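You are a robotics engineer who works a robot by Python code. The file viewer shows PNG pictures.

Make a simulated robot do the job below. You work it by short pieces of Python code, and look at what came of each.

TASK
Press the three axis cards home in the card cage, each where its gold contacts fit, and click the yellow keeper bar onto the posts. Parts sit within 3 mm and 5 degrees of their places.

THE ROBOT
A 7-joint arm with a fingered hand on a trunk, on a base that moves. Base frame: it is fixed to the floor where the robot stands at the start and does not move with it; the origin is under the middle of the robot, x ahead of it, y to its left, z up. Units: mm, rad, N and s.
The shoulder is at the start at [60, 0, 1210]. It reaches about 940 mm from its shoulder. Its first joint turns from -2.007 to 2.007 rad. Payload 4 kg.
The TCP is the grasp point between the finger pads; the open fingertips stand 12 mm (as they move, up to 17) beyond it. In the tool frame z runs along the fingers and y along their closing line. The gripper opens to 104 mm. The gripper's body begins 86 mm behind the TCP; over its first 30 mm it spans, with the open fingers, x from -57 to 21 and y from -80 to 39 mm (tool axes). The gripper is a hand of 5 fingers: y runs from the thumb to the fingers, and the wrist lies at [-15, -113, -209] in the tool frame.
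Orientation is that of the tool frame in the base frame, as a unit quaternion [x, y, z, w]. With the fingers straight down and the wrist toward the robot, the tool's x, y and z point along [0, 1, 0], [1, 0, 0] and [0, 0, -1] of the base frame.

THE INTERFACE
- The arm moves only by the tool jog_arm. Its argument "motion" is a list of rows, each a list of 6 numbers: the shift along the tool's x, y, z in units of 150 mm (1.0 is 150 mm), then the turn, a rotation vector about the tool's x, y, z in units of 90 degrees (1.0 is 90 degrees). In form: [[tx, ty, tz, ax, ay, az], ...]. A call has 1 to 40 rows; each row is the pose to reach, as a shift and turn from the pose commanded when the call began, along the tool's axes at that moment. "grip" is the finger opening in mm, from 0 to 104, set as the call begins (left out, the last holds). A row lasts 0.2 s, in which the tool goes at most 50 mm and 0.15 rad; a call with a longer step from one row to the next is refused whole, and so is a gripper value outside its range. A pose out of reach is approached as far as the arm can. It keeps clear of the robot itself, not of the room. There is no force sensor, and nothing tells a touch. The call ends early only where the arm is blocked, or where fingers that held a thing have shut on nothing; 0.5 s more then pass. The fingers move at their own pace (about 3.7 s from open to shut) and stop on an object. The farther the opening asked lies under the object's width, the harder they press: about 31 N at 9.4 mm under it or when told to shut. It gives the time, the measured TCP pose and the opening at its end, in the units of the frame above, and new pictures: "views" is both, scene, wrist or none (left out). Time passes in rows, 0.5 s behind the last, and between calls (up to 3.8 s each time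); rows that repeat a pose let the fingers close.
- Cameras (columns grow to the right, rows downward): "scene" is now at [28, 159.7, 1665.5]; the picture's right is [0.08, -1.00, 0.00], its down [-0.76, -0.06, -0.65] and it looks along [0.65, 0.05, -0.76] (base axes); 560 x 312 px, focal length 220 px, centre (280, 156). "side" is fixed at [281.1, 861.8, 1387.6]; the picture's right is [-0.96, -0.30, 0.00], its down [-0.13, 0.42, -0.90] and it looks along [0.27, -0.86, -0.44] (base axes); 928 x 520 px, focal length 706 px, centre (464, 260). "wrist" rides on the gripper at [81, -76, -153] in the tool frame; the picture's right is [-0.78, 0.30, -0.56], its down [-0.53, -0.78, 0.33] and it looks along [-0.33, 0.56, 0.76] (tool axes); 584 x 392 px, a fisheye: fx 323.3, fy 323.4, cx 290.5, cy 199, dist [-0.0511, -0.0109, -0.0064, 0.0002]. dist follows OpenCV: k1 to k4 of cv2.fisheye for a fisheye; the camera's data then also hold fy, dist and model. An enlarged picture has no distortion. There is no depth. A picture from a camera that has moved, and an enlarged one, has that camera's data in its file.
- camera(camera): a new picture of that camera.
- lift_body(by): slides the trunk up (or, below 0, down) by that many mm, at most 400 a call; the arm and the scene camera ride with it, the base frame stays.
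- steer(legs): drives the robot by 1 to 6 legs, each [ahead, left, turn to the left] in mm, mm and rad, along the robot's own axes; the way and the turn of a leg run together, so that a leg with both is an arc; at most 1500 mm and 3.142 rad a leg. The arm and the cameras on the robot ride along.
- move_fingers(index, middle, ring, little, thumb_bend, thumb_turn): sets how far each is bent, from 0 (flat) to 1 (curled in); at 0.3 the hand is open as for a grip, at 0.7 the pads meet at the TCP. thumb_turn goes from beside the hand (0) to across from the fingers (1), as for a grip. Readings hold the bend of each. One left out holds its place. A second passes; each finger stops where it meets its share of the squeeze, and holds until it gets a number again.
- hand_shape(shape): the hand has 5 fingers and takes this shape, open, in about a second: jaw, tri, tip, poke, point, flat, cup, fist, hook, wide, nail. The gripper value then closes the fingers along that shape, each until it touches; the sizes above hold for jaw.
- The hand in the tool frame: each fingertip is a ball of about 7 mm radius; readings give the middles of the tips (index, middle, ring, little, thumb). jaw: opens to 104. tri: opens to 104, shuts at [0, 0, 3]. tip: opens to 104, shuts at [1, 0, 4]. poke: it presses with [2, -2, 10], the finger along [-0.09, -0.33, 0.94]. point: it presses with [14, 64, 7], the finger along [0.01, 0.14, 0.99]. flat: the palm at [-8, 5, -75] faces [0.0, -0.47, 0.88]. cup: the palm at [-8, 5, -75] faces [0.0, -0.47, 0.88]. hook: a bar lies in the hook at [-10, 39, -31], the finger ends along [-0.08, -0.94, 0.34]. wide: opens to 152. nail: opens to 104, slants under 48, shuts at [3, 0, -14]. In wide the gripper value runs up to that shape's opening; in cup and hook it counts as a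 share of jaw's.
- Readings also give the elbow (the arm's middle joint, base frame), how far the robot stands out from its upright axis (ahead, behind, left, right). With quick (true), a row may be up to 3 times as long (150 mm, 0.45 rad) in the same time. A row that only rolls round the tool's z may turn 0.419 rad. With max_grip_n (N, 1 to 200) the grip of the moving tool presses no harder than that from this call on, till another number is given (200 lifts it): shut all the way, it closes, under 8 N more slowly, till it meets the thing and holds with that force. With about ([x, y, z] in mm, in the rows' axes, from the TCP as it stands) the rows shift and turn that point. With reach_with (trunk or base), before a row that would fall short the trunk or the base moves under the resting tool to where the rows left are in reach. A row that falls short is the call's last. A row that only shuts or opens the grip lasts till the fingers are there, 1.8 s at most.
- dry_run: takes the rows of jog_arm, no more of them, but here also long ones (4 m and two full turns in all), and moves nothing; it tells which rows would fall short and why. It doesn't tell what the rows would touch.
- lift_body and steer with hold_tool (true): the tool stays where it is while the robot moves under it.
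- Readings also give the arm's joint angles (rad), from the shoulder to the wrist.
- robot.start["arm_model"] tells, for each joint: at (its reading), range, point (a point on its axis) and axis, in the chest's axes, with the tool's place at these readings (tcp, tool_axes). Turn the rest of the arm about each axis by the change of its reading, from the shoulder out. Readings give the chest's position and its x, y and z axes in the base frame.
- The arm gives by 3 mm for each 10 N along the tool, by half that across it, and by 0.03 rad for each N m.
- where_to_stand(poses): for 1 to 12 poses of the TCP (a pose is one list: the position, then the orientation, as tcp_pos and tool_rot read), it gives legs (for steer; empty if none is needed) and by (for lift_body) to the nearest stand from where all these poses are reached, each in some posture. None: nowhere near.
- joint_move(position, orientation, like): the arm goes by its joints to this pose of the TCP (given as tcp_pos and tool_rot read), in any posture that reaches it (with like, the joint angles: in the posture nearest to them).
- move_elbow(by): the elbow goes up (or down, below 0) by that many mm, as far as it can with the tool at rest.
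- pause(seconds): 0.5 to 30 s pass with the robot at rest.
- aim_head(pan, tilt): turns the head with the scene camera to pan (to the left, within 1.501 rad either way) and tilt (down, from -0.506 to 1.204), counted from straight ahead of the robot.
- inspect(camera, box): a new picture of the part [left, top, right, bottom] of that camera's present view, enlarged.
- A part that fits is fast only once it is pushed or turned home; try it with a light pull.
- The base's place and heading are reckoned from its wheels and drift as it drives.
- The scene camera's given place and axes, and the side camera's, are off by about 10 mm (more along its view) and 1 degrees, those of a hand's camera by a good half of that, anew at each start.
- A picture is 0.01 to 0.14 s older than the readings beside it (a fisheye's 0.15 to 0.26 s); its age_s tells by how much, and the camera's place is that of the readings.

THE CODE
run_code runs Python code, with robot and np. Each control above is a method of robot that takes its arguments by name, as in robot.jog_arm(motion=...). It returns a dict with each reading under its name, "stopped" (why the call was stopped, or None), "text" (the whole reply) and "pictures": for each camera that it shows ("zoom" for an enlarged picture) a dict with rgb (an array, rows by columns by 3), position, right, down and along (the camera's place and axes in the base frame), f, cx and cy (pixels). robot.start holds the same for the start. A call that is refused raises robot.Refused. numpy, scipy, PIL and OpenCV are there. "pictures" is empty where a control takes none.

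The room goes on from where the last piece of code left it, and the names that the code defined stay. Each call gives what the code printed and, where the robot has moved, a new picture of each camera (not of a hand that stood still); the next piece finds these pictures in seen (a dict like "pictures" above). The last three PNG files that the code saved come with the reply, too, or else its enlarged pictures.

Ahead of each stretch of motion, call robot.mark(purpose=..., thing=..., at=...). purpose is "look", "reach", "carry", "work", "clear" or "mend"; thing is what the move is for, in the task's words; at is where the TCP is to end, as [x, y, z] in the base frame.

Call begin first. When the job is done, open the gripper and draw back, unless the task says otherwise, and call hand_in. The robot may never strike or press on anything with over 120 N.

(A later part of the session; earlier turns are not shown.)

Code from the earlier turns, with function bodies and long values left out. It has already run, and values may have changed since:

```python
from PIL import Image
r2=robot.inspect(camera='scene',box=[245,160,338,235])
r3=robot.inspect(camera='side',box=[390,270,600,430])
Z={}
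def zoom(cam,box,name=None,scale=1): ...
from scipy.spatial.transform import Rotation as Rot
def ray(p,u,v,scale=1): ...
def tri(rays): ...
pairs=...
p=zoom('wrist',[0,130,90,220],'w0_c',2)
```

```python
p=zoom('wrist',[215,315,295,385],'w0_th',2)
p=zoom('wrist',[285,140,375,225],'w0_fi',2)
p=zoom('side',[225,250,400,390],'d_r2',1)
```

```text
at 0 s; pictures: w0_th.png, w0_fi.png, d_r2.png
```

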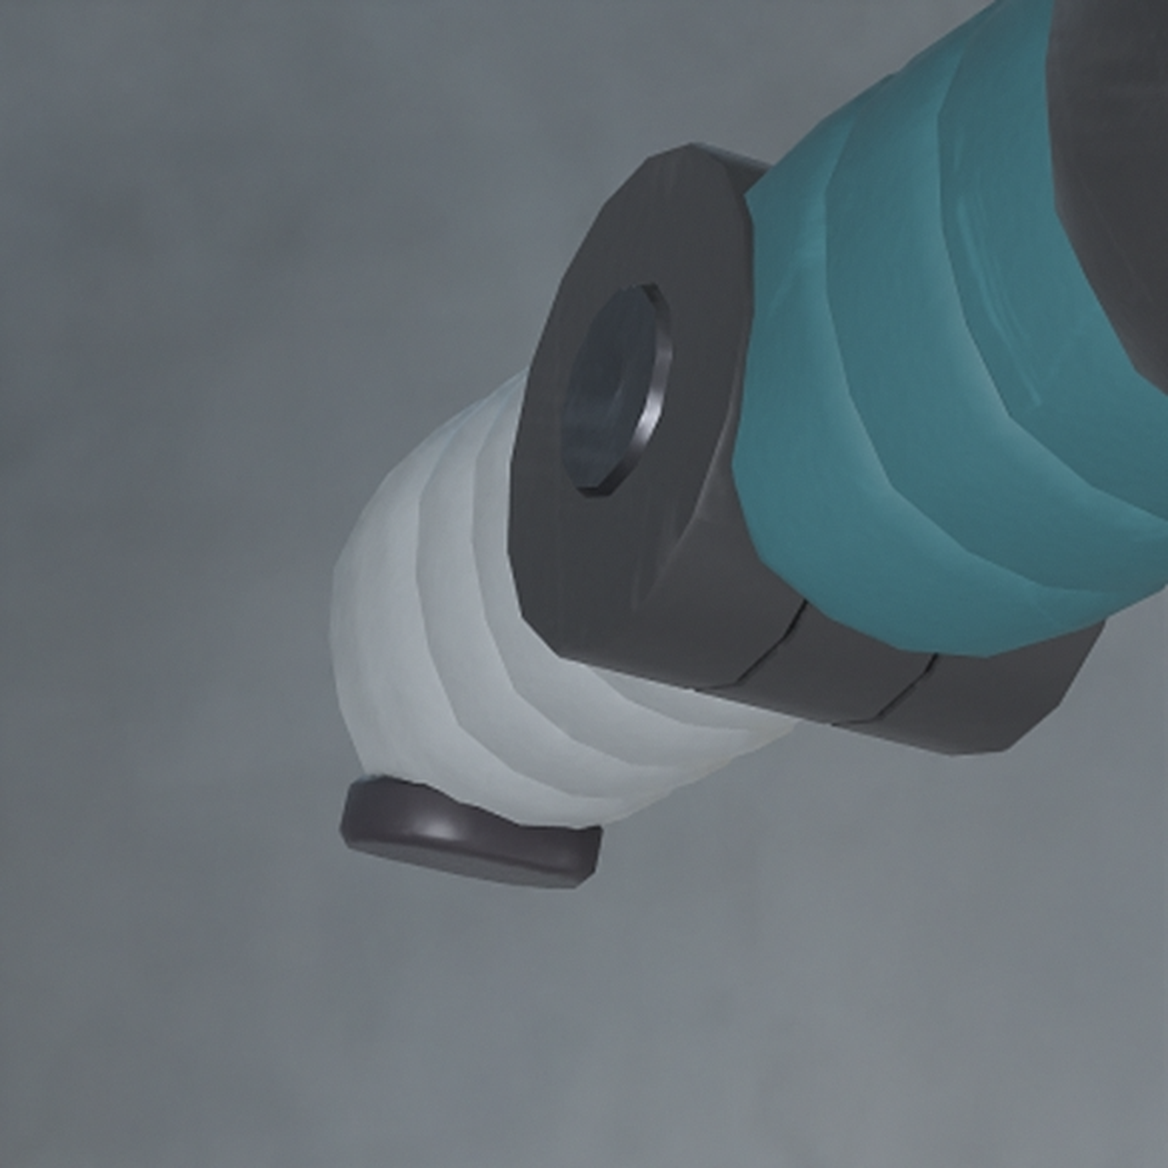

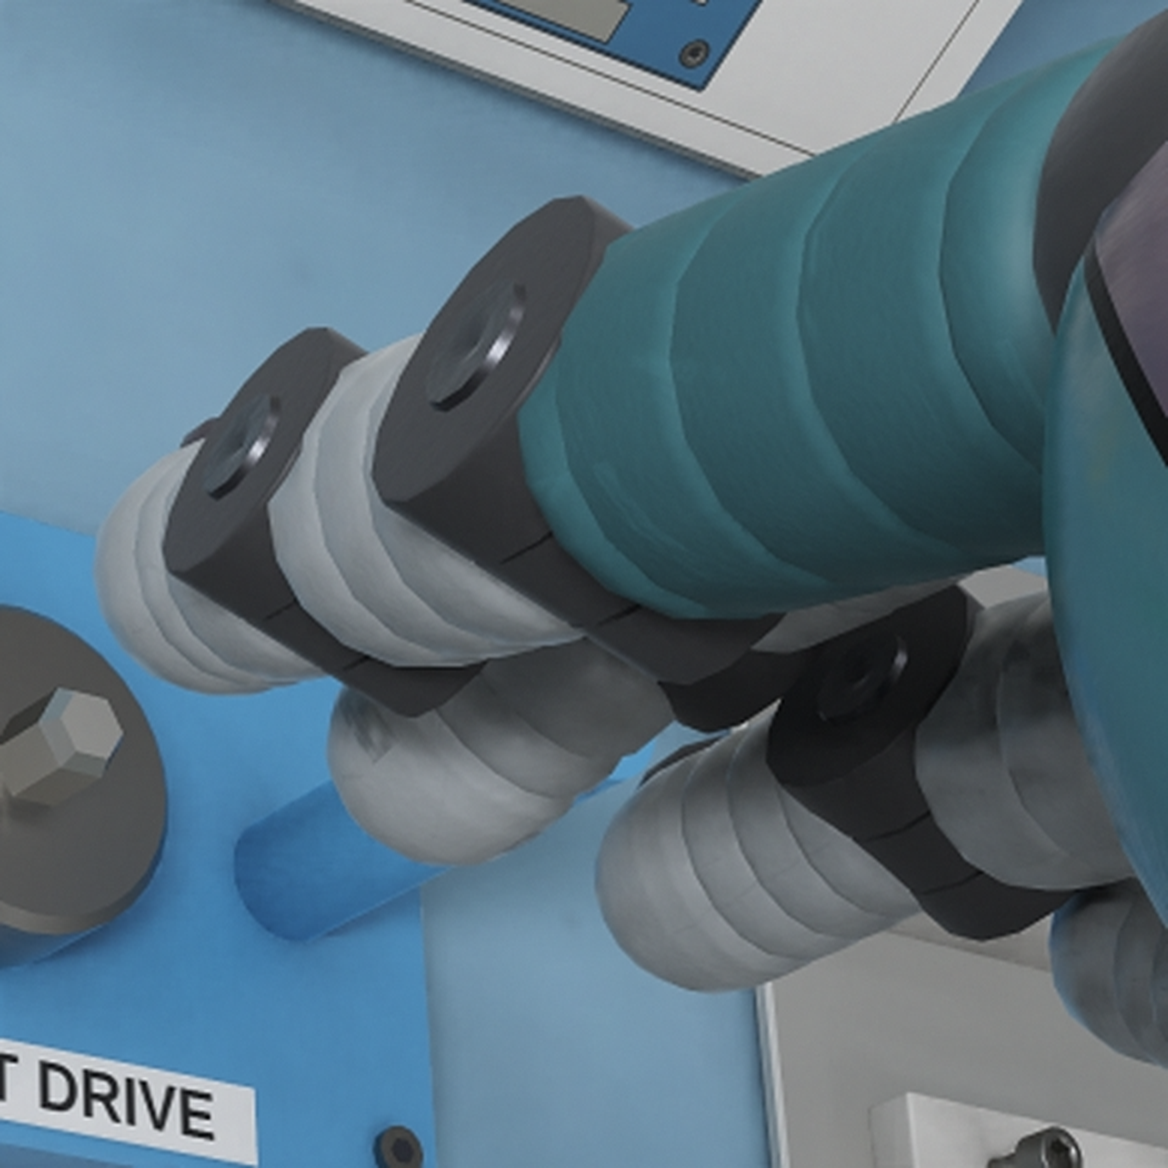

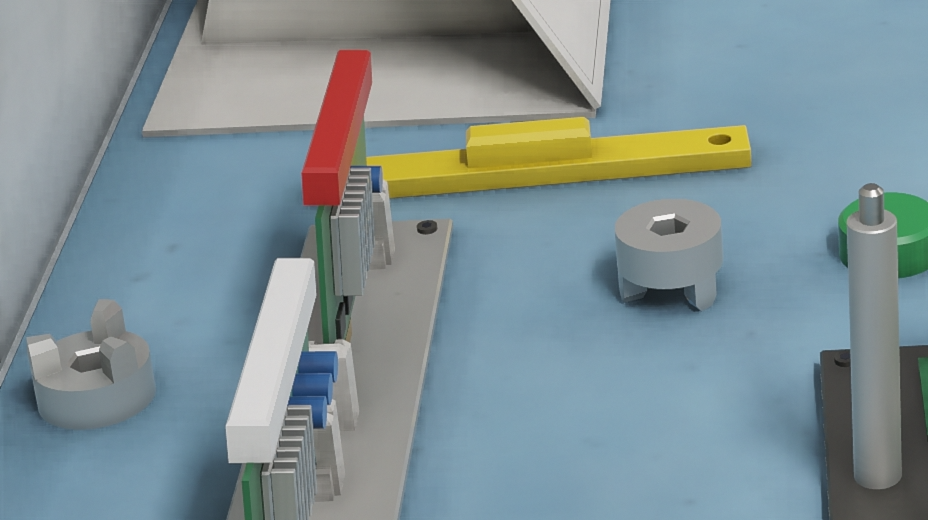

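```python
from scipy.optimize import least_squares
def camof(n): return {'s':'scene','d':'side','w':'wrist'}[n[0]]
OBS=[]
def add(pic,sc,sig=2.0,**k):
    for n,(u,v) in k.items(): OBS.append((pic,sc,n,u,v,sig))
add('s_cage',2,pinN=(660,396),scrFL=(223,173),scrFR=(649,48),scrNR=(875,524),sFa=(458,219),sFb=(556,194),sMa=(444,360),sMb=(604,309),sNb=(579,457))
add('s_cage0',1,1.2,pinF=(240,44),scrNL=(226,276))
add('d_c1',1,pinF=(201,132))
add('d_c2',1,pinN=(654,80),scrNR=(562,471))
add('d_c3',1,scrNL=(840,376),sNb=(526,142),sMb=(306,86),sFb=(103,95))
add('d_cage',1,1.5,scrFL=(220,465),scrFR=(203,248))
add('d_r2',1,1.5,holeN=(719,139),rscrN=(427,226),rNL=(337,173),rNR=(371,51),rFL=(303,174),rFR=(339,51),wNL=(275,426),wFL=(226,427),wNR=(314,258),wFR=(275,258),rNLb=(338,204),wNLb=(275,461))
add('d_rack',1,1.5,bNL=(336,411),bNR=(373,285),bFL=(310,412),bFR=(350,286))
add('s_blue',2,bNL=(284,251),bNR=(728,146),bFL=(276,213),bFR=(718,107),bNLb=(296,296),bNRb=(738,189),bcL=(249,286),bcR=(775,156))
add('s_white',2,wNL=(330,247),wNR=(779,138),wFL=(317,206),wFR=(763,98),wNLb=(337,290),wNRb=(782,180),wcL=(287,278),wcR=(815,148),wtL=(527,461),wtR=(661,427))
add('s_red',2,rNL=(340,251),rNR=(762,150),rFL=(323,211),rFR=(742,108),rNLb=(341,293),rNRb=(758,190),rcL=(290,280),rcR=(787,158),rscrN=(871,441),holeF=(978,263),rtR=(499,463))
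add('s_bar',2,holeN=(713,512),holeF=(410,107),rscrN=(321,254),bar1=(356,91),bar2=(424,69),bar3=(775,534),bar4=(699,562))
add('w0_a',2,pinF=(474,433),pinN=(51,971),scrFL=(292,604),scrFR=(949,801),wNR=(814,137),wFR=(830,112),wNRb=(826,179),wcR=(871,184),rcL=(1025,264),rFL=(1060,235),wtR=(790,333),wtL=(672,279),sFa=(512,795),sFb=(667,834),sMa=(318,888),sMb=(599,950),sNb=(387,1050))
add('w0_b',2,rFL=(323,260),rNL=(304,297),rFR=(807,510),rNR=(797,544),rNRb=(795,590),rNLb=(309,351),rcL=(265,308),rcR=(838,594),rscrN=(877,915),holeF=(1065,882),bar1=(1030,840),bar2=(1105,867),rtR=(548,713),rtL=(355,629))
add('w0_c',2,scrFR=(840,186),scrNR=(556,831),sFa=(221,183),sFb=(441,235),sMb=(345,401),sNb=(46,542))
add('w_0',2,scrNL=(116,1079),holeN=(876,952),bNR=(181,403),bFR=(194,392),wFL=(357,490))
# tray plate screw seen by scene and wrist
add('s_hand',2,tray1=(392,380)); add('w0_fi',2,3,tray1=(398,1146))
# fingertips (ball centres)
add('w0_th',2,20,T0=(535,622)); add('w0_fi',2,15,I0=(215,572),M0=(447,748),R0=(712,876))
add('d_hand',1,3,T0=(636,427),I0=(223,408)); add('s_hand',2,4,T0=(497,522))
def pose(r): return np.array(r['tcp_pos'],float),Rot.from_quat(r['tool_rot'])
KNOWN={}
def addtips(r,tag):
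    P,R=pose(r)
    for n,t in zip('IMRLT',r['fingertips']): KNOWN[n+tag]=P+R.apply(t)
addtips(robot.start,'0')
CAL={c:np.zeros(6) for c in('scene','side','wrist')}
def cam(p,c,cal=None):
    k=(CAL[c] if cal is None else cal)
    M=np.array([p['right'],p['down'],p['along']]).T
    U,_,Vt=np.linalg.svd(M);M=U@Vt
    return np.array(p['position'])+M@k[:3], M@Rot.from_rotvec(k[3:]).as_matrix()
def proj(n,X,sc=1,cal=None):
    p=Z[n];o,M=cam(p,camof(n),cal);q=(np.asarray(X,float)-o)@M
    return np.stack([(q[...,0]/q[...,2]*p['f']+p['cx'])*sc,(q[...,1]/q[...,2]*p['f']+p['cy'])*sc],-1)
def cray(n,u,v,sc=1):
    p=Z[n];o,M=cam(p,camof(n));d=M@np.array([(u/sc-p['cx'])/p['f'],(v/sc-p['cy'])/p['f'],1]);return o,d/np.linalg.norm(d)
LEVEL=[['pinN','pinF'],['scrFL','scrFR','scrNL','scrNR'],['holeN','holeF','bar1','bar2'],[a+b for a in 'rwb' for b in('NL','NR','FL','FR')],['sFa','sFb','sMa','sMb','sNb']]
PT={}
JIT={}
def grp(n): return n.split('_')[0]
def bundle(verbose=True):
    from collections import defaultdict
    by=defaultdict(list)
    for o in OBS: by[o[2]].append(o)
    names=[n for n in by if n not in KNOWN and len({grp(o[0]) if o[0][0]=='w' else o[0][0] for o in by[n]})>1]
    X0=np.array([tri([cray(o[0],o[3],o[4],o[1]) for o in by[n]])[0] for n in names])
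    cs=list(CAL);idx={n:i for i,n in enumerate(names)}
    obs=[o for o in OBS if o[2] in idx or o[2] in KNOWN]
    pics=sorted({o[0] for o in obs})
    po={k:[o for o in obs if o[0]==k] for k in pics}
    sig={'scene':[7,7,12,.012,.012,.012],'side':[7,7,12,.012,.012,.012],'wrist':[4,4,6,.007,.007,.007]}
    def res(x,det=False):
        cal={c:x[6*i:6*i+6] for i,c in enumerate(cs)};X=x[18:].reshape(-1,3);r=[];D=[]
        for k in pics:
            W=np.array([KNOWN[o[2]] if o[2] in KNOWN else X[idx[o[2]]] for o in po[k]])
            e=proj(k,W,po[k][0][1],cal[camof(k)])-np.array([o[3:5] for o in po[k]])
            r.append((e/np.array([o[5] for o in po[k]])[:,None]).ravel())
            if det: D+= [(k,o[2],ee,o[5]) for o,ee in zip(po[k],e)]
        for c in cs: r.append(cal[c]/sig[c])
        for L in LEVEL:
            z=np.array([X[idx[n],2] for n in L if n in idx]);r.append((z-z.mean())/0.15)
        return D if det else np.concatenate(r)
    s=least_squares(res,np.concatenate([CAL[c] for c in cs]+[X0.ravel()]),loss='soft_l1',x_scale='jac')
    for i,c in enumerate(cs): CAL[c]=s.x[6*i:6*i+6]
    for n in names: PT[n]=s.x[18+3*idx[n]:21+3*idx[n]]
    C=np.linalg.pinv(s.jac.T@s.jac);sd=np.sqrt(np.diag(C))
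    if verbose:
        for c in cs: print(c,CAL[c][:3],np.degrees(CAL[c][3:]))
        print('cost',s.cost,len(s.fun),'sd pinF',sd[18+3*idx['pinF']:21+3*idx['pinF']])
        for d in res(s.x,True):
            if np.abs(d[2]).max()>1.7*d[3]: print('  big',d)
bundle()
c0=(PT['pinN']+PT['pinF'])/2;d=PT['scrFL']+PT['scrFR']-PT['scrNL']-PT['scrNR'];th=np.arctan2(d[1],d[0]);print(c0,np.degrees(th))
RB=Rot.from_euler('z',th);O=np.array([c0[0],c0[1],0])
toB=lambda X:RB.inv().apply(np.asarray(X,float)-O)
frB=lambda X:RB.apply(np.asarray(X,float))+O
for n in sorted(PT): print(n,PT[n],toB(PT[n]))
```

```text
scene [ 0.63 -0.26 -1.03] [-0.02  0.81  0.51]
side [-2.9  -2.78 -6.12] [-0.33  0.53 -0.01]
wrist [3.56 0.86 4.  ] [ 0.19  0.13 -0.07]
cost 108.65376786700119 275 sd pinF [1.85 2.29 1.77]
  big ('d_c3', 'sNb', array([42.75, -0.14]), 2.0)
  big ('d_c3', 'sMb', array([44.05, -0.36]), 2.0)
  big ('d_c3', 'sFb', array([42.23,  0.1 ]), 2.0)
  big ('d_r2', 'wFR', array([0.1 , 3.48]), 1.5)
  big ('s_cage', 'pinN', array([ 0.33, -5.53]), 2.0)
  big ('s_cage', 'sFa', array([1.29, 6.64]), 2.0)
  big ('s_cage', 'sMb', array([-1.14,  4.11]), 2.0)
  big ('s_cage', 'sNb', array([-2.69,  3.51]), 2.0)
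  big ('s_white', 'wNL', array([0.34, 5.84]), 2.0)
  big ('w0_a', 'pinN', array([-0.84,  4.49]), 2.0)
  big ('w0_a', 'wFR', array([-0.49,  3.65]), 2.0)
  big ('w0_c', 'scrNR', array([-0.22,  4.81]), 2.0)
  big ('w0_c', 'sFa', array([ 0.54, -3.75]), 2.0)
  big ('w0_c', 'sMb', array([ 1.01, -4.83]), 2.0)
  big ('w_0', 'bFR', array([-0.06,  3.54]), 2.0)
[467.72 148.1  978.26] 22.79474520141141
bFL [631.99 473.35 957.98] [277.45 236.2  957.98]
bFR [667.1  388.43 958.04] [276.92 144.32 958.04]
bNL [621.69 469.02 957.99] [266.28 236.21 957.99]
bNR [656.45 384.06 958.01] [265.4  144.41 958.01]
bar1 [829.06  61.34 867.42] [ 299.5  -219.98  867.42]
bar2 [839.34  42.48 867.43] [ 301.68 -241.34  867.43]
holeF [823.98  46.83 867.42] [ 289.2  -231.38  867.42]
holeN [684.39 -25.82 867.42] [ 132.36 -244.27  867.42]
pinF [540.14 178.37 978.27] [ 78.49  -0.15 978.27]
pinN [395.31 117.82 978.26] [-78.49   0.15 978.26]
rFL [740.4  192.4  957.97] [268.55 -64.8  957.97]
rFR [775.71 107.54 958.06] [ 268.22 -156.71  958.06]
rNL [729.3  188.04 957.87] [256.63 -64.52 957.87]
rNLb [730.06 188.35 944.88] [257.45 -64.53 944.88]
rNR [764.45 103.16 957.98] [ 256.14 -156.39  957.98]
rNRb [765.85 103.01 944.75] [ 257.37 -157.07  944.75]
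rcL [732.22 198.84 945.  ] [263.5 -55.7 945. ]
rcR [774.04  97.06 945.82] [ 262.62 -165.72  945.82]
rscrN [768.94  71.88 865.31] [ 248.16 -186.97  865.31]
rtR [755.05 153.88 867.61] [ 267.13 -105.98  867.61]
sFa [499.28 173.19 879.71] [ 38.81  10.91 879.71]
sFb [511.92 145.04 879.71] [ 39.56 -19.94 879.71]
sMa [452.93 175.49 879.73] [ -3.03  30.99 879.73]
sMb [472.24 129.16 879.7 ] [ -3.17 -19.2  879.7 ]
sNb [424.28 135.69 879.72] [-44.86   5.39 879.72]
scrFL [520.79 247.73 868.04] [ 87.53  71.3  868.04]
scrFR [575.81 116.45 868.05] [ 87.39 -71.05 868.05]
scrNL [360.74 180.23 868.03] [-86.18  71.07 868.03]
scrNR [416.04  49.55 868.07] [-85.83 -70.82 868.07]
tray1 [ 676.6  -398.35  857.56] [ -19.15 -584.7   857.56]
wFL [682.56 331.47 957.97] [269.1   85.82 957.97]
wFR [718.09 246.45 958.05] [268.92  -6.32 958.05]
wNL [670.01 326.96 958.02] [255.79  86.52 958.02]
wNLb [671.22 327.07 945.61] [256.94  86.15 945.61]
wNR [706.77 241.94 958.01] [256.74  -6.1  958.01]
wNRb [707.8  242.11 944.63] [257.75  -6.34 944.63]
wcR [717.02 236.2  945.1 ] [263.96 -15.37 945.1 ]
wtL [694.61 297.59 868.16] [267.08  49.91 868.16]
wtR [706.95 270.36 866.78] [267.91  20.03 866.78]
at 0 s; pictures: none, as the robot has not moved
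```

```python
OBS[:]=[o for o in OBS if not(o[0]=='d_c3' and o[2][:2] in('sN','sM','sF'))]
add('d_c3',1,sNb=(577,139),sMb=(362,84),sFb=(160,92))
bundle()
def setframe():
    global RB,O,th
    c0=(PT['pinN']+PT['pinF'])/2;d=PT['scrFL']+PT['scrFR']-PT['scrNL']-PT['scrNR']+PT['pinF']-PT['pinN'];th=np.arctan2(d[1],d[0]);print(c0,np.degrees(th))
    RB=Rot.from_euler('z',th);O=np.array([c0[0],c0[1],0])
setframe()
for n in sorted(PT):
    if n[0] in 'sp':print(n,toB(PT[n]))
def hit(n,u,v,sc,axis,val):
    o,d=cray(n,u,v,sc);o=toB(o);d=RB.inv().apply(d);return o+d*(val-o[axis])/d[axis]
print('wall',hit('s_blue',200,167,2,2,858),hit('s_white',400,84,2,2,858),hit('s_red',600,48,2,2,858))
print('bar bottom',hit('s_bar',699,580,2,0,toB(PT['holeN'])[0]-12),hit('s_bar',699,562,2,2,867.4),hit('s_bar',775,534,2,2,867.4))
print('shoulder',hit('d_c1',203,212,1,1,0),hit('d_c2',649,159,1,1,0))
print('guide far R',tri([cray('d_c1',385,324),cray('w0_c',601,163,2)]))
for a in ([cray('d_c1',488,320),cray('w0_c',583,201,2)],[cray('d_c1',768,306),cray('w0_c',497,368,2)],[cray('d_c2',374,293),cray('w0_c',400,552,2)],[cray('d_c3',212,173),cray('w0_a',106,622,2)],[cray('d_c1',470,259),cray('w0_c',648,196,2)],[cray('d_c3',211,381),cray('s_cage',303,301,2)],
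  [cray('d_r2',585,119),cray('s_bar',633,334,2),cray('w0_b',1078,1130,2)],[cray('d_r2',470,128),cray('s_bar',491,217,2),cray('w0_b',1038,985,2)]):
    x,e=tri(a);print(toB(x),e)
print('sign',hit('s_bar',758,339,2,2,858),hit('d_r2',600,112,1,2,858),hit('d_r2',143,133,1,2,858))
Z['s_0']=robot.start['pictures']['scene'];Z['d_0']=robot.start['pictures']['side']
x,e=tri([cray('d_0',229,122),cray('w_0',1042,578,2),cray('s_0',325,88)]);print('signtop',toB(x),e)
print('walltop',hit('s_0',167,57,1,0,365))
print('cup',hit('d_rack',731,415,1,2,858))
AM=robot.start['arm_model']
AX=np.array(AM['axis']);AX/=np.linalg.norm(AX,axis=1)[:,None];AP=np.array(AM['point']);Q0=np.array(AM['at']);QR=np.array(AM['range'])
def fk(q,full=False):
    R=np.eye(3);t=np.zeros(3);pts=[]
    for i in range(7):
        pts.append(R@AP[i]+t)
        Ri=Rot.from_rotvec(AX[i]*(q[i]-Q0[i])).as_matrix();t=R@(AP[i]-Ri@AP[i])+t;R=R@Ri
    P=R@np.array(AM['tcp'])+t;M=R@np.array(AM['tool_axes']).T
    return (P,M,np.array(pts)) if full else (P,M)
print(fk(np.zeros(7),True))
RD=Rot.from_matrix(np.array([[0,1,0],[1,0,0],[0,0,-1]]).T)
def ori(yaw=0,tilt=0): return RB*Rot.from_euler('z',yaw,degrees=True)*RD*Rot.from_euler('x',tilt,degrees=True)
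def P7(b,yaw=0,tilt=0): return list(map(float,frB(b)))+list(map(float,ori(yaw,tilt).as_quat()))
for nm,ps in {'A':[P7([263,40,950]),P7([271,190,950]),P7([263,-110,950]),P7([40,0,950]),P7([-40,0,950]),P7([0,0,950],180),P7([0,0,1060],180)],'bar+':[P7([211,-238,870],95),P7([0,0,980],90)],'bar-':[P7([211,-238,870],-85),P7([0,0,980],-90)]}.items():
    print(nm,robot.where_to_stand(poses=ps)['text'])
```

```text
scene [-0.3  -1.23 -0.41] [-0.09  0.87  0.47]
side [-2.94 -1.39 -2.78] [-0.22  0.55  0.03]
wrist [3.73 0.76 3.38] [ 0.17  0.08 -0.11]
cost 45.73334011644222 275 sd pinF [1.84 2.25 1.67]
  big ('d_c3', 'sFb', array([-5.97, -0.26]), 2.0)
  big ('d_r2', 'wFR', array([0.17, 3.46]), 1.5)
  big ('s_cage', 'pinN', array([-1.51, -6.3 ]), 2.0)
  big ('s_cage', 'sFa', array([2.32, 6.87]), 2.0)
  big ('s_cage', 'sMb', array([1.35, 6.88]), 2.0)
  big ('s_cage', 'sNb', array([-0.75,  5.1 ]), 2.0)
  big ('s_white', 'wNL', array([0.26, 5.54]), 2.0)
  big ('w0_a', 'wFR', array([-0.37,  3.65]), 2.0)
  big ('w0_b', 'rNL', array([-1.27, -3.57]), 2.0)
  big ('w0_c', 'sFa', array([ 0.45, -4.11]), 2.0)
  big ('w_0', 'bFR', array([0.33, 3.89]), 2.0)
[467.41 148.54 979.05] 22.748088606157264
pinF [ 78.19  -0.12 979.05]
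pinN [-78.19   0.12 979.04]
sFa [ 37.67  10.48 881.49]
sFb [ 37.68 -20.37 881.52]
sMa [ -3.98  30.53 881.51]
sMb [ -5.05 -19.7  881.47]
sNb [-46.17   4.81 881.5 ]
scrFL [ 86.88  71.07 869.31]
scrFR [ 86.69 -71.08 869.31]
scrNL [-85.78  70.69 869.3 ]
scrNR [-85.57 -70.96 869.33]
wall [392.54 258.23 858.  ] [393.94  44.84 858.  ] [ 392.72 -180.39  858.  ]
bar bottom [ 119.82 -236.    858.53] [ 119.25 -234.05  867.4 ] [ 121.07 -256.36  867.4 ]
shoulder [ 78.36   0.   966.71] [-78.12   0.   966.36]
guide far R (array([530.69, 120.97, 915.67]), [2.4, 2.4])
[ 34.35 -50.13 916.73] [0.0, 0.0]
[ -7.73 -50.14 916.69] [0.1, 0.1]
[-49.68 -49.88 916.7 ] [0.2, 0.2]
[ 34.74  61.85 918.53] [0.3, 0.3]
[ 36.38 -60.03 921.73] [0.3, 0.3]
[ 34.61  61.6  870.5 ] [0.2, 0.2]
[ 186.23 -245.91  879.85] [0.5, 1.7, 1.3]
[ 230.38 -227.87  885.06] [2.5, 1.7, 1.8]
sign [ 188.01 -288.42  858.  ] [ 183.91 -293.71  858.  ] [ 377.59 -293.29  858.  ]
signtop [ 335.39 -287.48 1124.48] [1.2, 1.0, 1.7]
walltop [ 365.    287.55 1336.54]
cup [ 81.67 146.28 858.  ]
(array([ 93.74,  14.7 , 935.65]), array([[ 0. , -0.8,  0.6],
       [ 1. , -0. , -0. ],
       [ 0. ,  0.6,  0.8]]), array([[ 59.2 ,  -0.1 , -99.8 ],
       [ 59.17,  -0.05,   0.2 ],
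       [ 59.1 ,  -0.1 , 105.12],
       [ 58.88,  -0.14, 350.16],
       [ 58.75,  -0.18, 462.21],
       [ 58.63,  -0.18, 700.21],
       [ 58.59,  -0.26, 770.19]]))
A legs: [[75.0, 0.0, 0.0]]
by: 0.0
bar+ legs: [[225.0, 0.0, 0.0]]
by: 0.0
bar- legs: [[75.0, 0.0, 0.0]]
by: -100.0
at 0 s; pictures: scene, wrist, side
```

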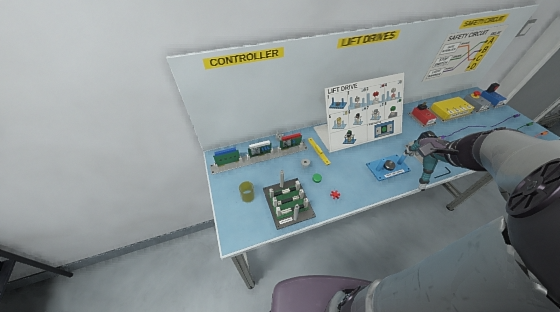

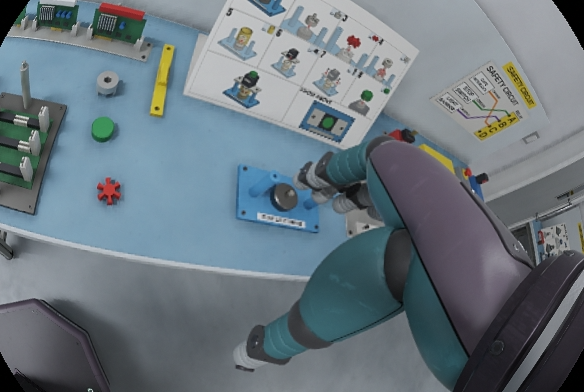

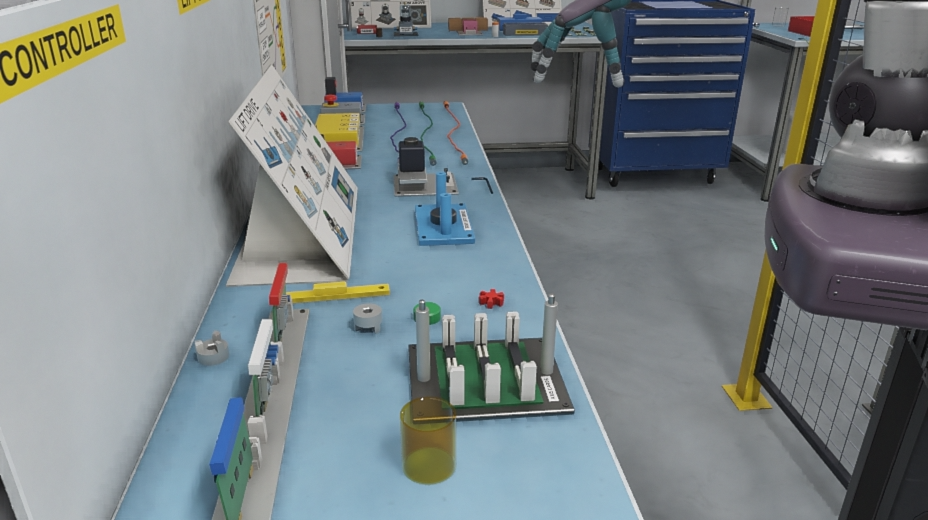

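```python
CMD=[np.array(robot.start['tcp_pos'],float),Rot.from_quat(robot.start['tool_rot'])]
def rowsof(ps,ref=None):
    P0,R0=ref or CMD
    return [list(map(float,np.r_[R0.inv().apply(P-P0)/150,(R0.inv()*R).as_rotvec()/(np.pi/2)])) for P,R in ps]
def W(b,yaw=0,tilt=0): return (frB(b),ori(yaw,tilt))
routes={'white+red':[W([263,20,1020]),W([263,20,953]),W([263,20,1090]),W([42,-20,1090]),W([42,-20,960]),W([42,-20,1020]),W([263,-110,1020]),W([263,-110,953]),W([263,-110,1090]),W([-42,0,1090]),W([-42,0,960])],
'blue+':[W([271,190,1020]),W([271,190,953]),W([271,190,1090]),W([200,150,1100],30),W([100,80,1100],90),W([30,20,1100],140),W([0,0,1090],180),W([0,0,960],180)],
'blue-':[W([271,190,1020]),W([271,190,953]),W([271,190,1090]),W([200,150,1100],-30),W([100,80,1100],-90),W([30,20,1100],-140),W([0,0,1090],-180),W([0,0,960],-180)],
'bar-':[W([100,-200,1050],-40),W([208,-238,950],-85),W([208,-238,875],-85),W([208,-238,1020],-85),W([0,0,1020],-90),W([0,0,980],-90)],
'bar+':[W([100,-200,1050],40),W([208,-238,950],95),W([208,-238,875],95),W([208,-238,1020],95),W([0,0,1020],90),W([0,0,980],90)]}
for k,v in routes.items():
    try: print(k,robot.dry_run(motion=rowsof(v))['text'],'\n')
    except robot.Refused as e: print(k,'REF',e)
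print(toB([0,0,0]),hit('s_0',222,256,1,2,858),hit('s_0',400,195,1,2,858))
```

```text
white+red every row is in reach
fingertips at the last pose, as now bent (base frame): [[478.0, 160.0, 957.0], [486.0, 145.0, 956.0], [492.0, 129.0, 960.0], [497.0, 115.0, 979.0], [373.0, 109.0, 958.0]] 

blue+ every row is in reach
fingertips at the last pose, as now bent (base frame): [[415.0, 120.0, 957.0], [407.0, 136.0, 956.0], [401.0, 151.0, 960.0], [397.0, 166.0, 979.0], [520.0, 171.0, 958.0]] 

blue- every row is in reach
fingertips at the last pose, as now bent (base frame): [[415.0, 120.0, 957.0], [407.0, 136.0, 956.0], [401.0, 151.0, 960.0], [397.0, 166.0, 979.0], [520.0, 171.0, 958.0]] 

bar- every row is in reach
fingertips at the last pose, as now bent (base frame): [[494.0, 97.0, 977.0], [479.0, 90.0, 976.0], [463.0, 83.0, 980.0], [449.0, 79.0, 999.0], [443.0, 203.0, 978.0]] 

bar+ would fall short: row 2, 3, 4, 5 (row 2: joint 4 at its end (1 is at the shoulder); short by 46.0 mm and 0.279 rad; another posture of the arm reaches the last pose; with reach_with the robot looks for a place from which the rows are in reach)
fingertips at the last pose, as now bent (base frame): [[438.0, 200.0, 977.0], [453.0, 207.0, 976.0], [469.0, 214.0, 980.0], [484.0, 218.0, 999.0], [489.0, 94.0, 978.0]] 

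[-488.48   43.75    0.  ] [-118.21  289.34  858.  ] [-120.67 -456.52  858.  ]
at 0 s; pictures: scene, wrist, side
```

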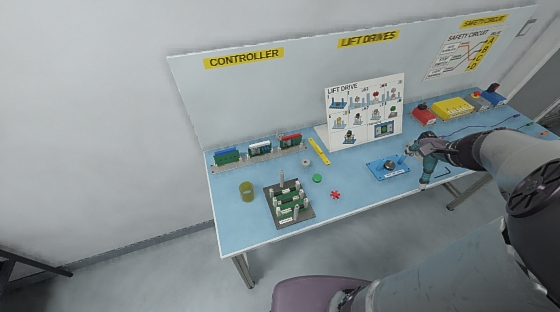

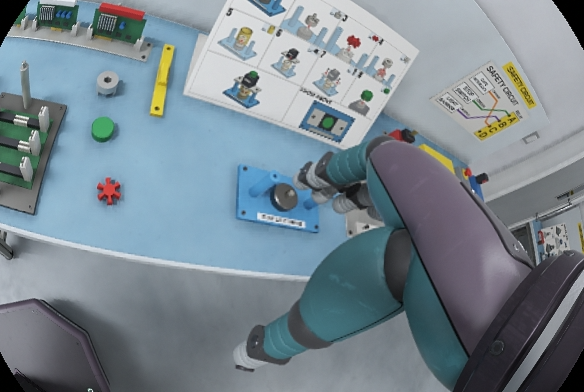

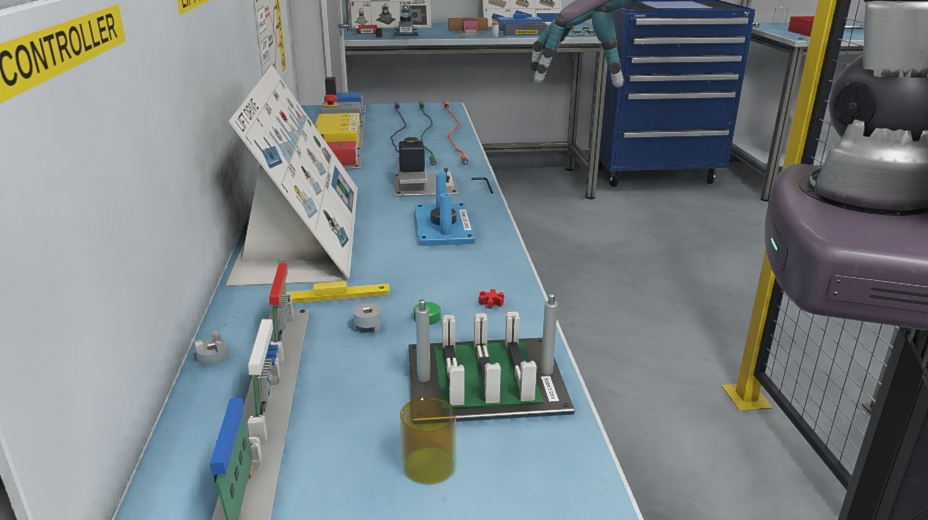

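```python
from scipy.spatial.transform import Slerp
LAST=[robot.start]
def state(r=None):
    r=r or LAST[0];P,R=pose(r)
    E=(RB.inv()*R*RD.inv()).as_euler('zyx',degrees=True)
    print('t',r['t'],'tcpB',toB(P),'yaw,aboutV,aboutU',E,'grip',r['grip_width'],'stopped',r['stopped'])
    print('  tips',r['fingertips'],'\n  q',r['joint angles'],'chest',r['chest position'],'base',r['robot x, y, heading'])
def path(wps,vmax=40,wmax=0.12,blend=40,ease=2.5):
    # rounded polyline from the present pose through the waypoints, eased at both ends
    pts=[pose(LAST[0])]+list(wps)
    P=np.array([p for p,_ in pts]);Rs=Rot.concatenate([r for _,r in pts])
    seg=np.array([max(np.linalg.norm(P[i+1]-P[i]),(Rs[i].inv()*Rs[i+1]).magnitude()/wmax*vmax,1e-3) for i in range(len(P)-1)])
    S=np.r_[0,np.cumsum(seg)];sl=Slerp(S,Rs)
    lin=lambda s:np.array([np.interp(s,S,P[:,k]) for k in range(3)])
    def at(s):
        for i in range(1,len(P)-1):
            b=min(blend,seg[i-1]/2,seg[i]/2)
            if abs(s-S[i])<b:
                t=(s-S[i]+b)/(2*b);return (1-t)**2*lin(S[i]-b)+2*t*(1-t)*P[i]+t*t*lin(S[i]+b),sl(s)
        return lin(s),sl(s)
    n=1
    while True:
        k=np.arange(n)+.5;v=np.minimum(1,np.minimum(k,n-k)/ease+.1)
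        if v.sum()*vmax>=S[-1]:break
        n+=1
    s=np.minimum(np.cumsum(v)/v.sum()*S[-1],S[-1])
    return [at(x) for x in s]
def go(wps,purpose=None,thing=None,vmax=40,wmax=0.12,blend=40,ease=2.5,**k):
    ps=path(wps,vmax,wmax,blend,ease)
    if purpose: robot.mark(purpose=purpose,thing=thing,at=[float(x) for x in ps[-1][0]])
    r=robot.jog_arm(motion=rowsof(ps,pose(LAST[0])),**k);LAST[0]=r;print(len(ps),'rows');state(r);return r
def zat(camn,Xb,half,name,scale=None):
    # enlarge about a bench point; half = half width in mm
    p=robot.camera(camera=camn)['pictures'][camn];o,M=cam(p,camn);q=(frB(Xb)-o)@M
    if camn=='wrist':
        r=np.hypot(q[0],q[1]);t=np.arctan2(r,q[2]);k=p['dist'];td=t*(1+k[0]*t**2+k[1]*t**4+k[2]*t**6+k[3]*t**8)
        u,v=p['cx']+p['f']*td*q[0]/r,p['cy']+p['f']*td*q[1]/r;h=half/np.linalg.norm(q)*p['f'];hv=h
    else:
        u,v=p['cx']+p['f']*q[0]/q[2],p['cy']+p['f']*q[1]/q[2];h=half/q[2]*p['f'];hv=h*.56
    H,Wd=p['rgb'].shape[:2]
    box=[int(max(0,u-h)),int(max(0,v-hv)),int(min(Wd,u+h)),int(min(H,v+hv))]
    return zoom(camn,box,name,scale or {'side':1,'scene':2,'wrist':2}[camn])
for c in 'rwb':
    q=np.array([toB(PT[c+k]) for k in('NL','FL','NR','FR')]);d=q[0]+q[1]-q[2]-q[3];print(c,q.mean(0),np.degrees(np.arctan2(-d[0],d[1])))
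tgt=W([262,-90,1000])
robot.mark(purpose='reach',thing='red axis card',at=[float(x) for x in tgt[0]])
LAST[0]=robot.hand_shape(shape='tri');state()
r=go([W([240,-100,1070]),tgt],grip=36)
R1=r
```

```text
r [ 261.31 -110.36  958.93] -0.19381638342321025
w [261.41  39.92 958.97] 0.29294092804701644
b [270.02 189.88 958.96] -0.38315791121203485
t 0.9 tcpB [-172.77 -302.89 1172.7 ] yaw,aboutV,aboutU [-22.75   0.    -0.  ] grip 101.9 stopped None
  tips [[8.0, 58.6, 2.8], [-9.7, 59.4, 4.4], [-25.1, -7.6, -49.9], [-36.4, -9.1, -55.1], [-0.3, -58.9, 2.6]] 
  q [0.852, 0.079, 0.155, 2.023, 0.684, 0.637, -1.176] chest [1.2, 1.3, 1210.5] base [-3.3, 1.4, -0.002]
16 rows
t 5.6 tcpB [ 260.8  -90.2 1002. ] yaw,aboutV,aboutU [-0.16 -0.03 -0.25] grip 34.8 stopped None
  tips [[7.9, 24.7, 4.1], [-8.5, 24.6, 4.8], [-25.1, -7.3, -54.7], [-36.4, -9.2, -62.5], [-0.2, -25.8, 3.0]] 
  q [-0.143, 1.002, 0.079, 1.127, 0.188, 0.386, -0.386] chest [2.9, 0.6, 1209.1] base [-3.3, 1.4, -0.002]
at 6 s; pictures: scene, wrist, side
```

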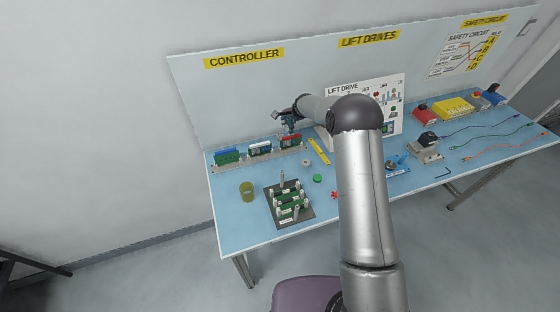

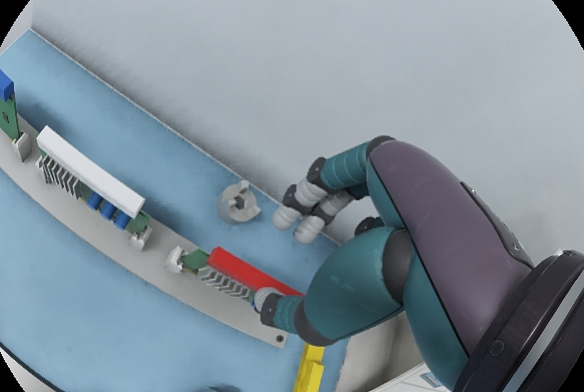

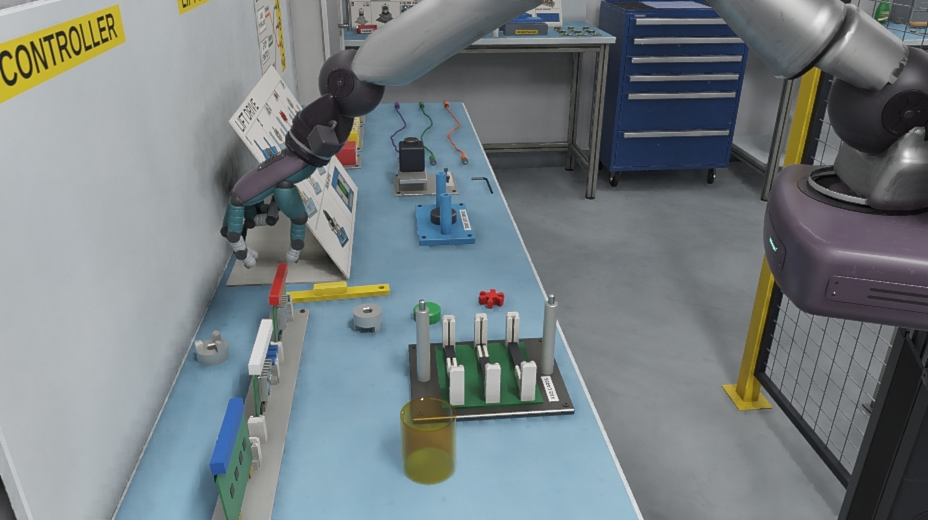

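```python
from PIL import ImageDraw
addtips(R1,'1')
def overlay(n,pts,sc=None,lines=()):
    sc=sc or {'d':1,'s':2,'w':2}[n[0]]
    im=Image.fromarray(Z[n]['rgb']);im=im.resize((im.width*sc,im.height*sc),Image.LANCZOS);d=ImageDraw.Draw(im)
    o,M=cam(Z[n],camof(n))
    for k in pts:
        X=KNOWN[k] if k in KNOWN else PT[k];u,v=proj(n,X,sc)
        if k in KNOWN:
            w=(X-o)/np.linalg.norm(X-o);a=np.cross(w,[0,0,1]);a/=np.linalg.norm(a);b=np.cross(w,a);rr=8 if k[0]=='T' else 7
            for t in np.linspace(0,6.283,40):
                x,y=proj(n,X+rr*(a*np.cos(t)+b*np.sin(t)),sc);d.ellipse([x-1,y-1,x+1,y+1],fill=(255,0,255))
        d.ellipse([u-2,v-2,u+2,v+2],fill=(255,0,255))
    for a,b in lines: d.line([*proj(n,a,sc),*proj(n,b,sc)],fill=(255,0,255))
    im.save(n+'.png')
zat('side',[262,-90,1000],80,'d1_a');zat('wrist',[262,-80,975],65,'w1_a');zat('wrist',[262,50,930],75,'w1_b')
for n in('d1_a','w1_a','w1_b'):overlay(n,['T1','I1','M1']+list(PT))
for n,s in(('d1_a',1),('w1_a',2)):print({k:proj(n,KNOWN[k],s) for k in('T1','I1','M1')})
```

```text
{'T1': array([630.34, 261.79]), 'I1': array([325.11, 300.37]), 'M1': array([341.79, 261.92])}
{'T1': array([725.96, 733.06]), 'I1': array([806.51, 327.58]), 'M1': array([900.85, 393.81])}
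at 6 s; pictures: d1_a.png, w1_a.png, w1_b.png
```

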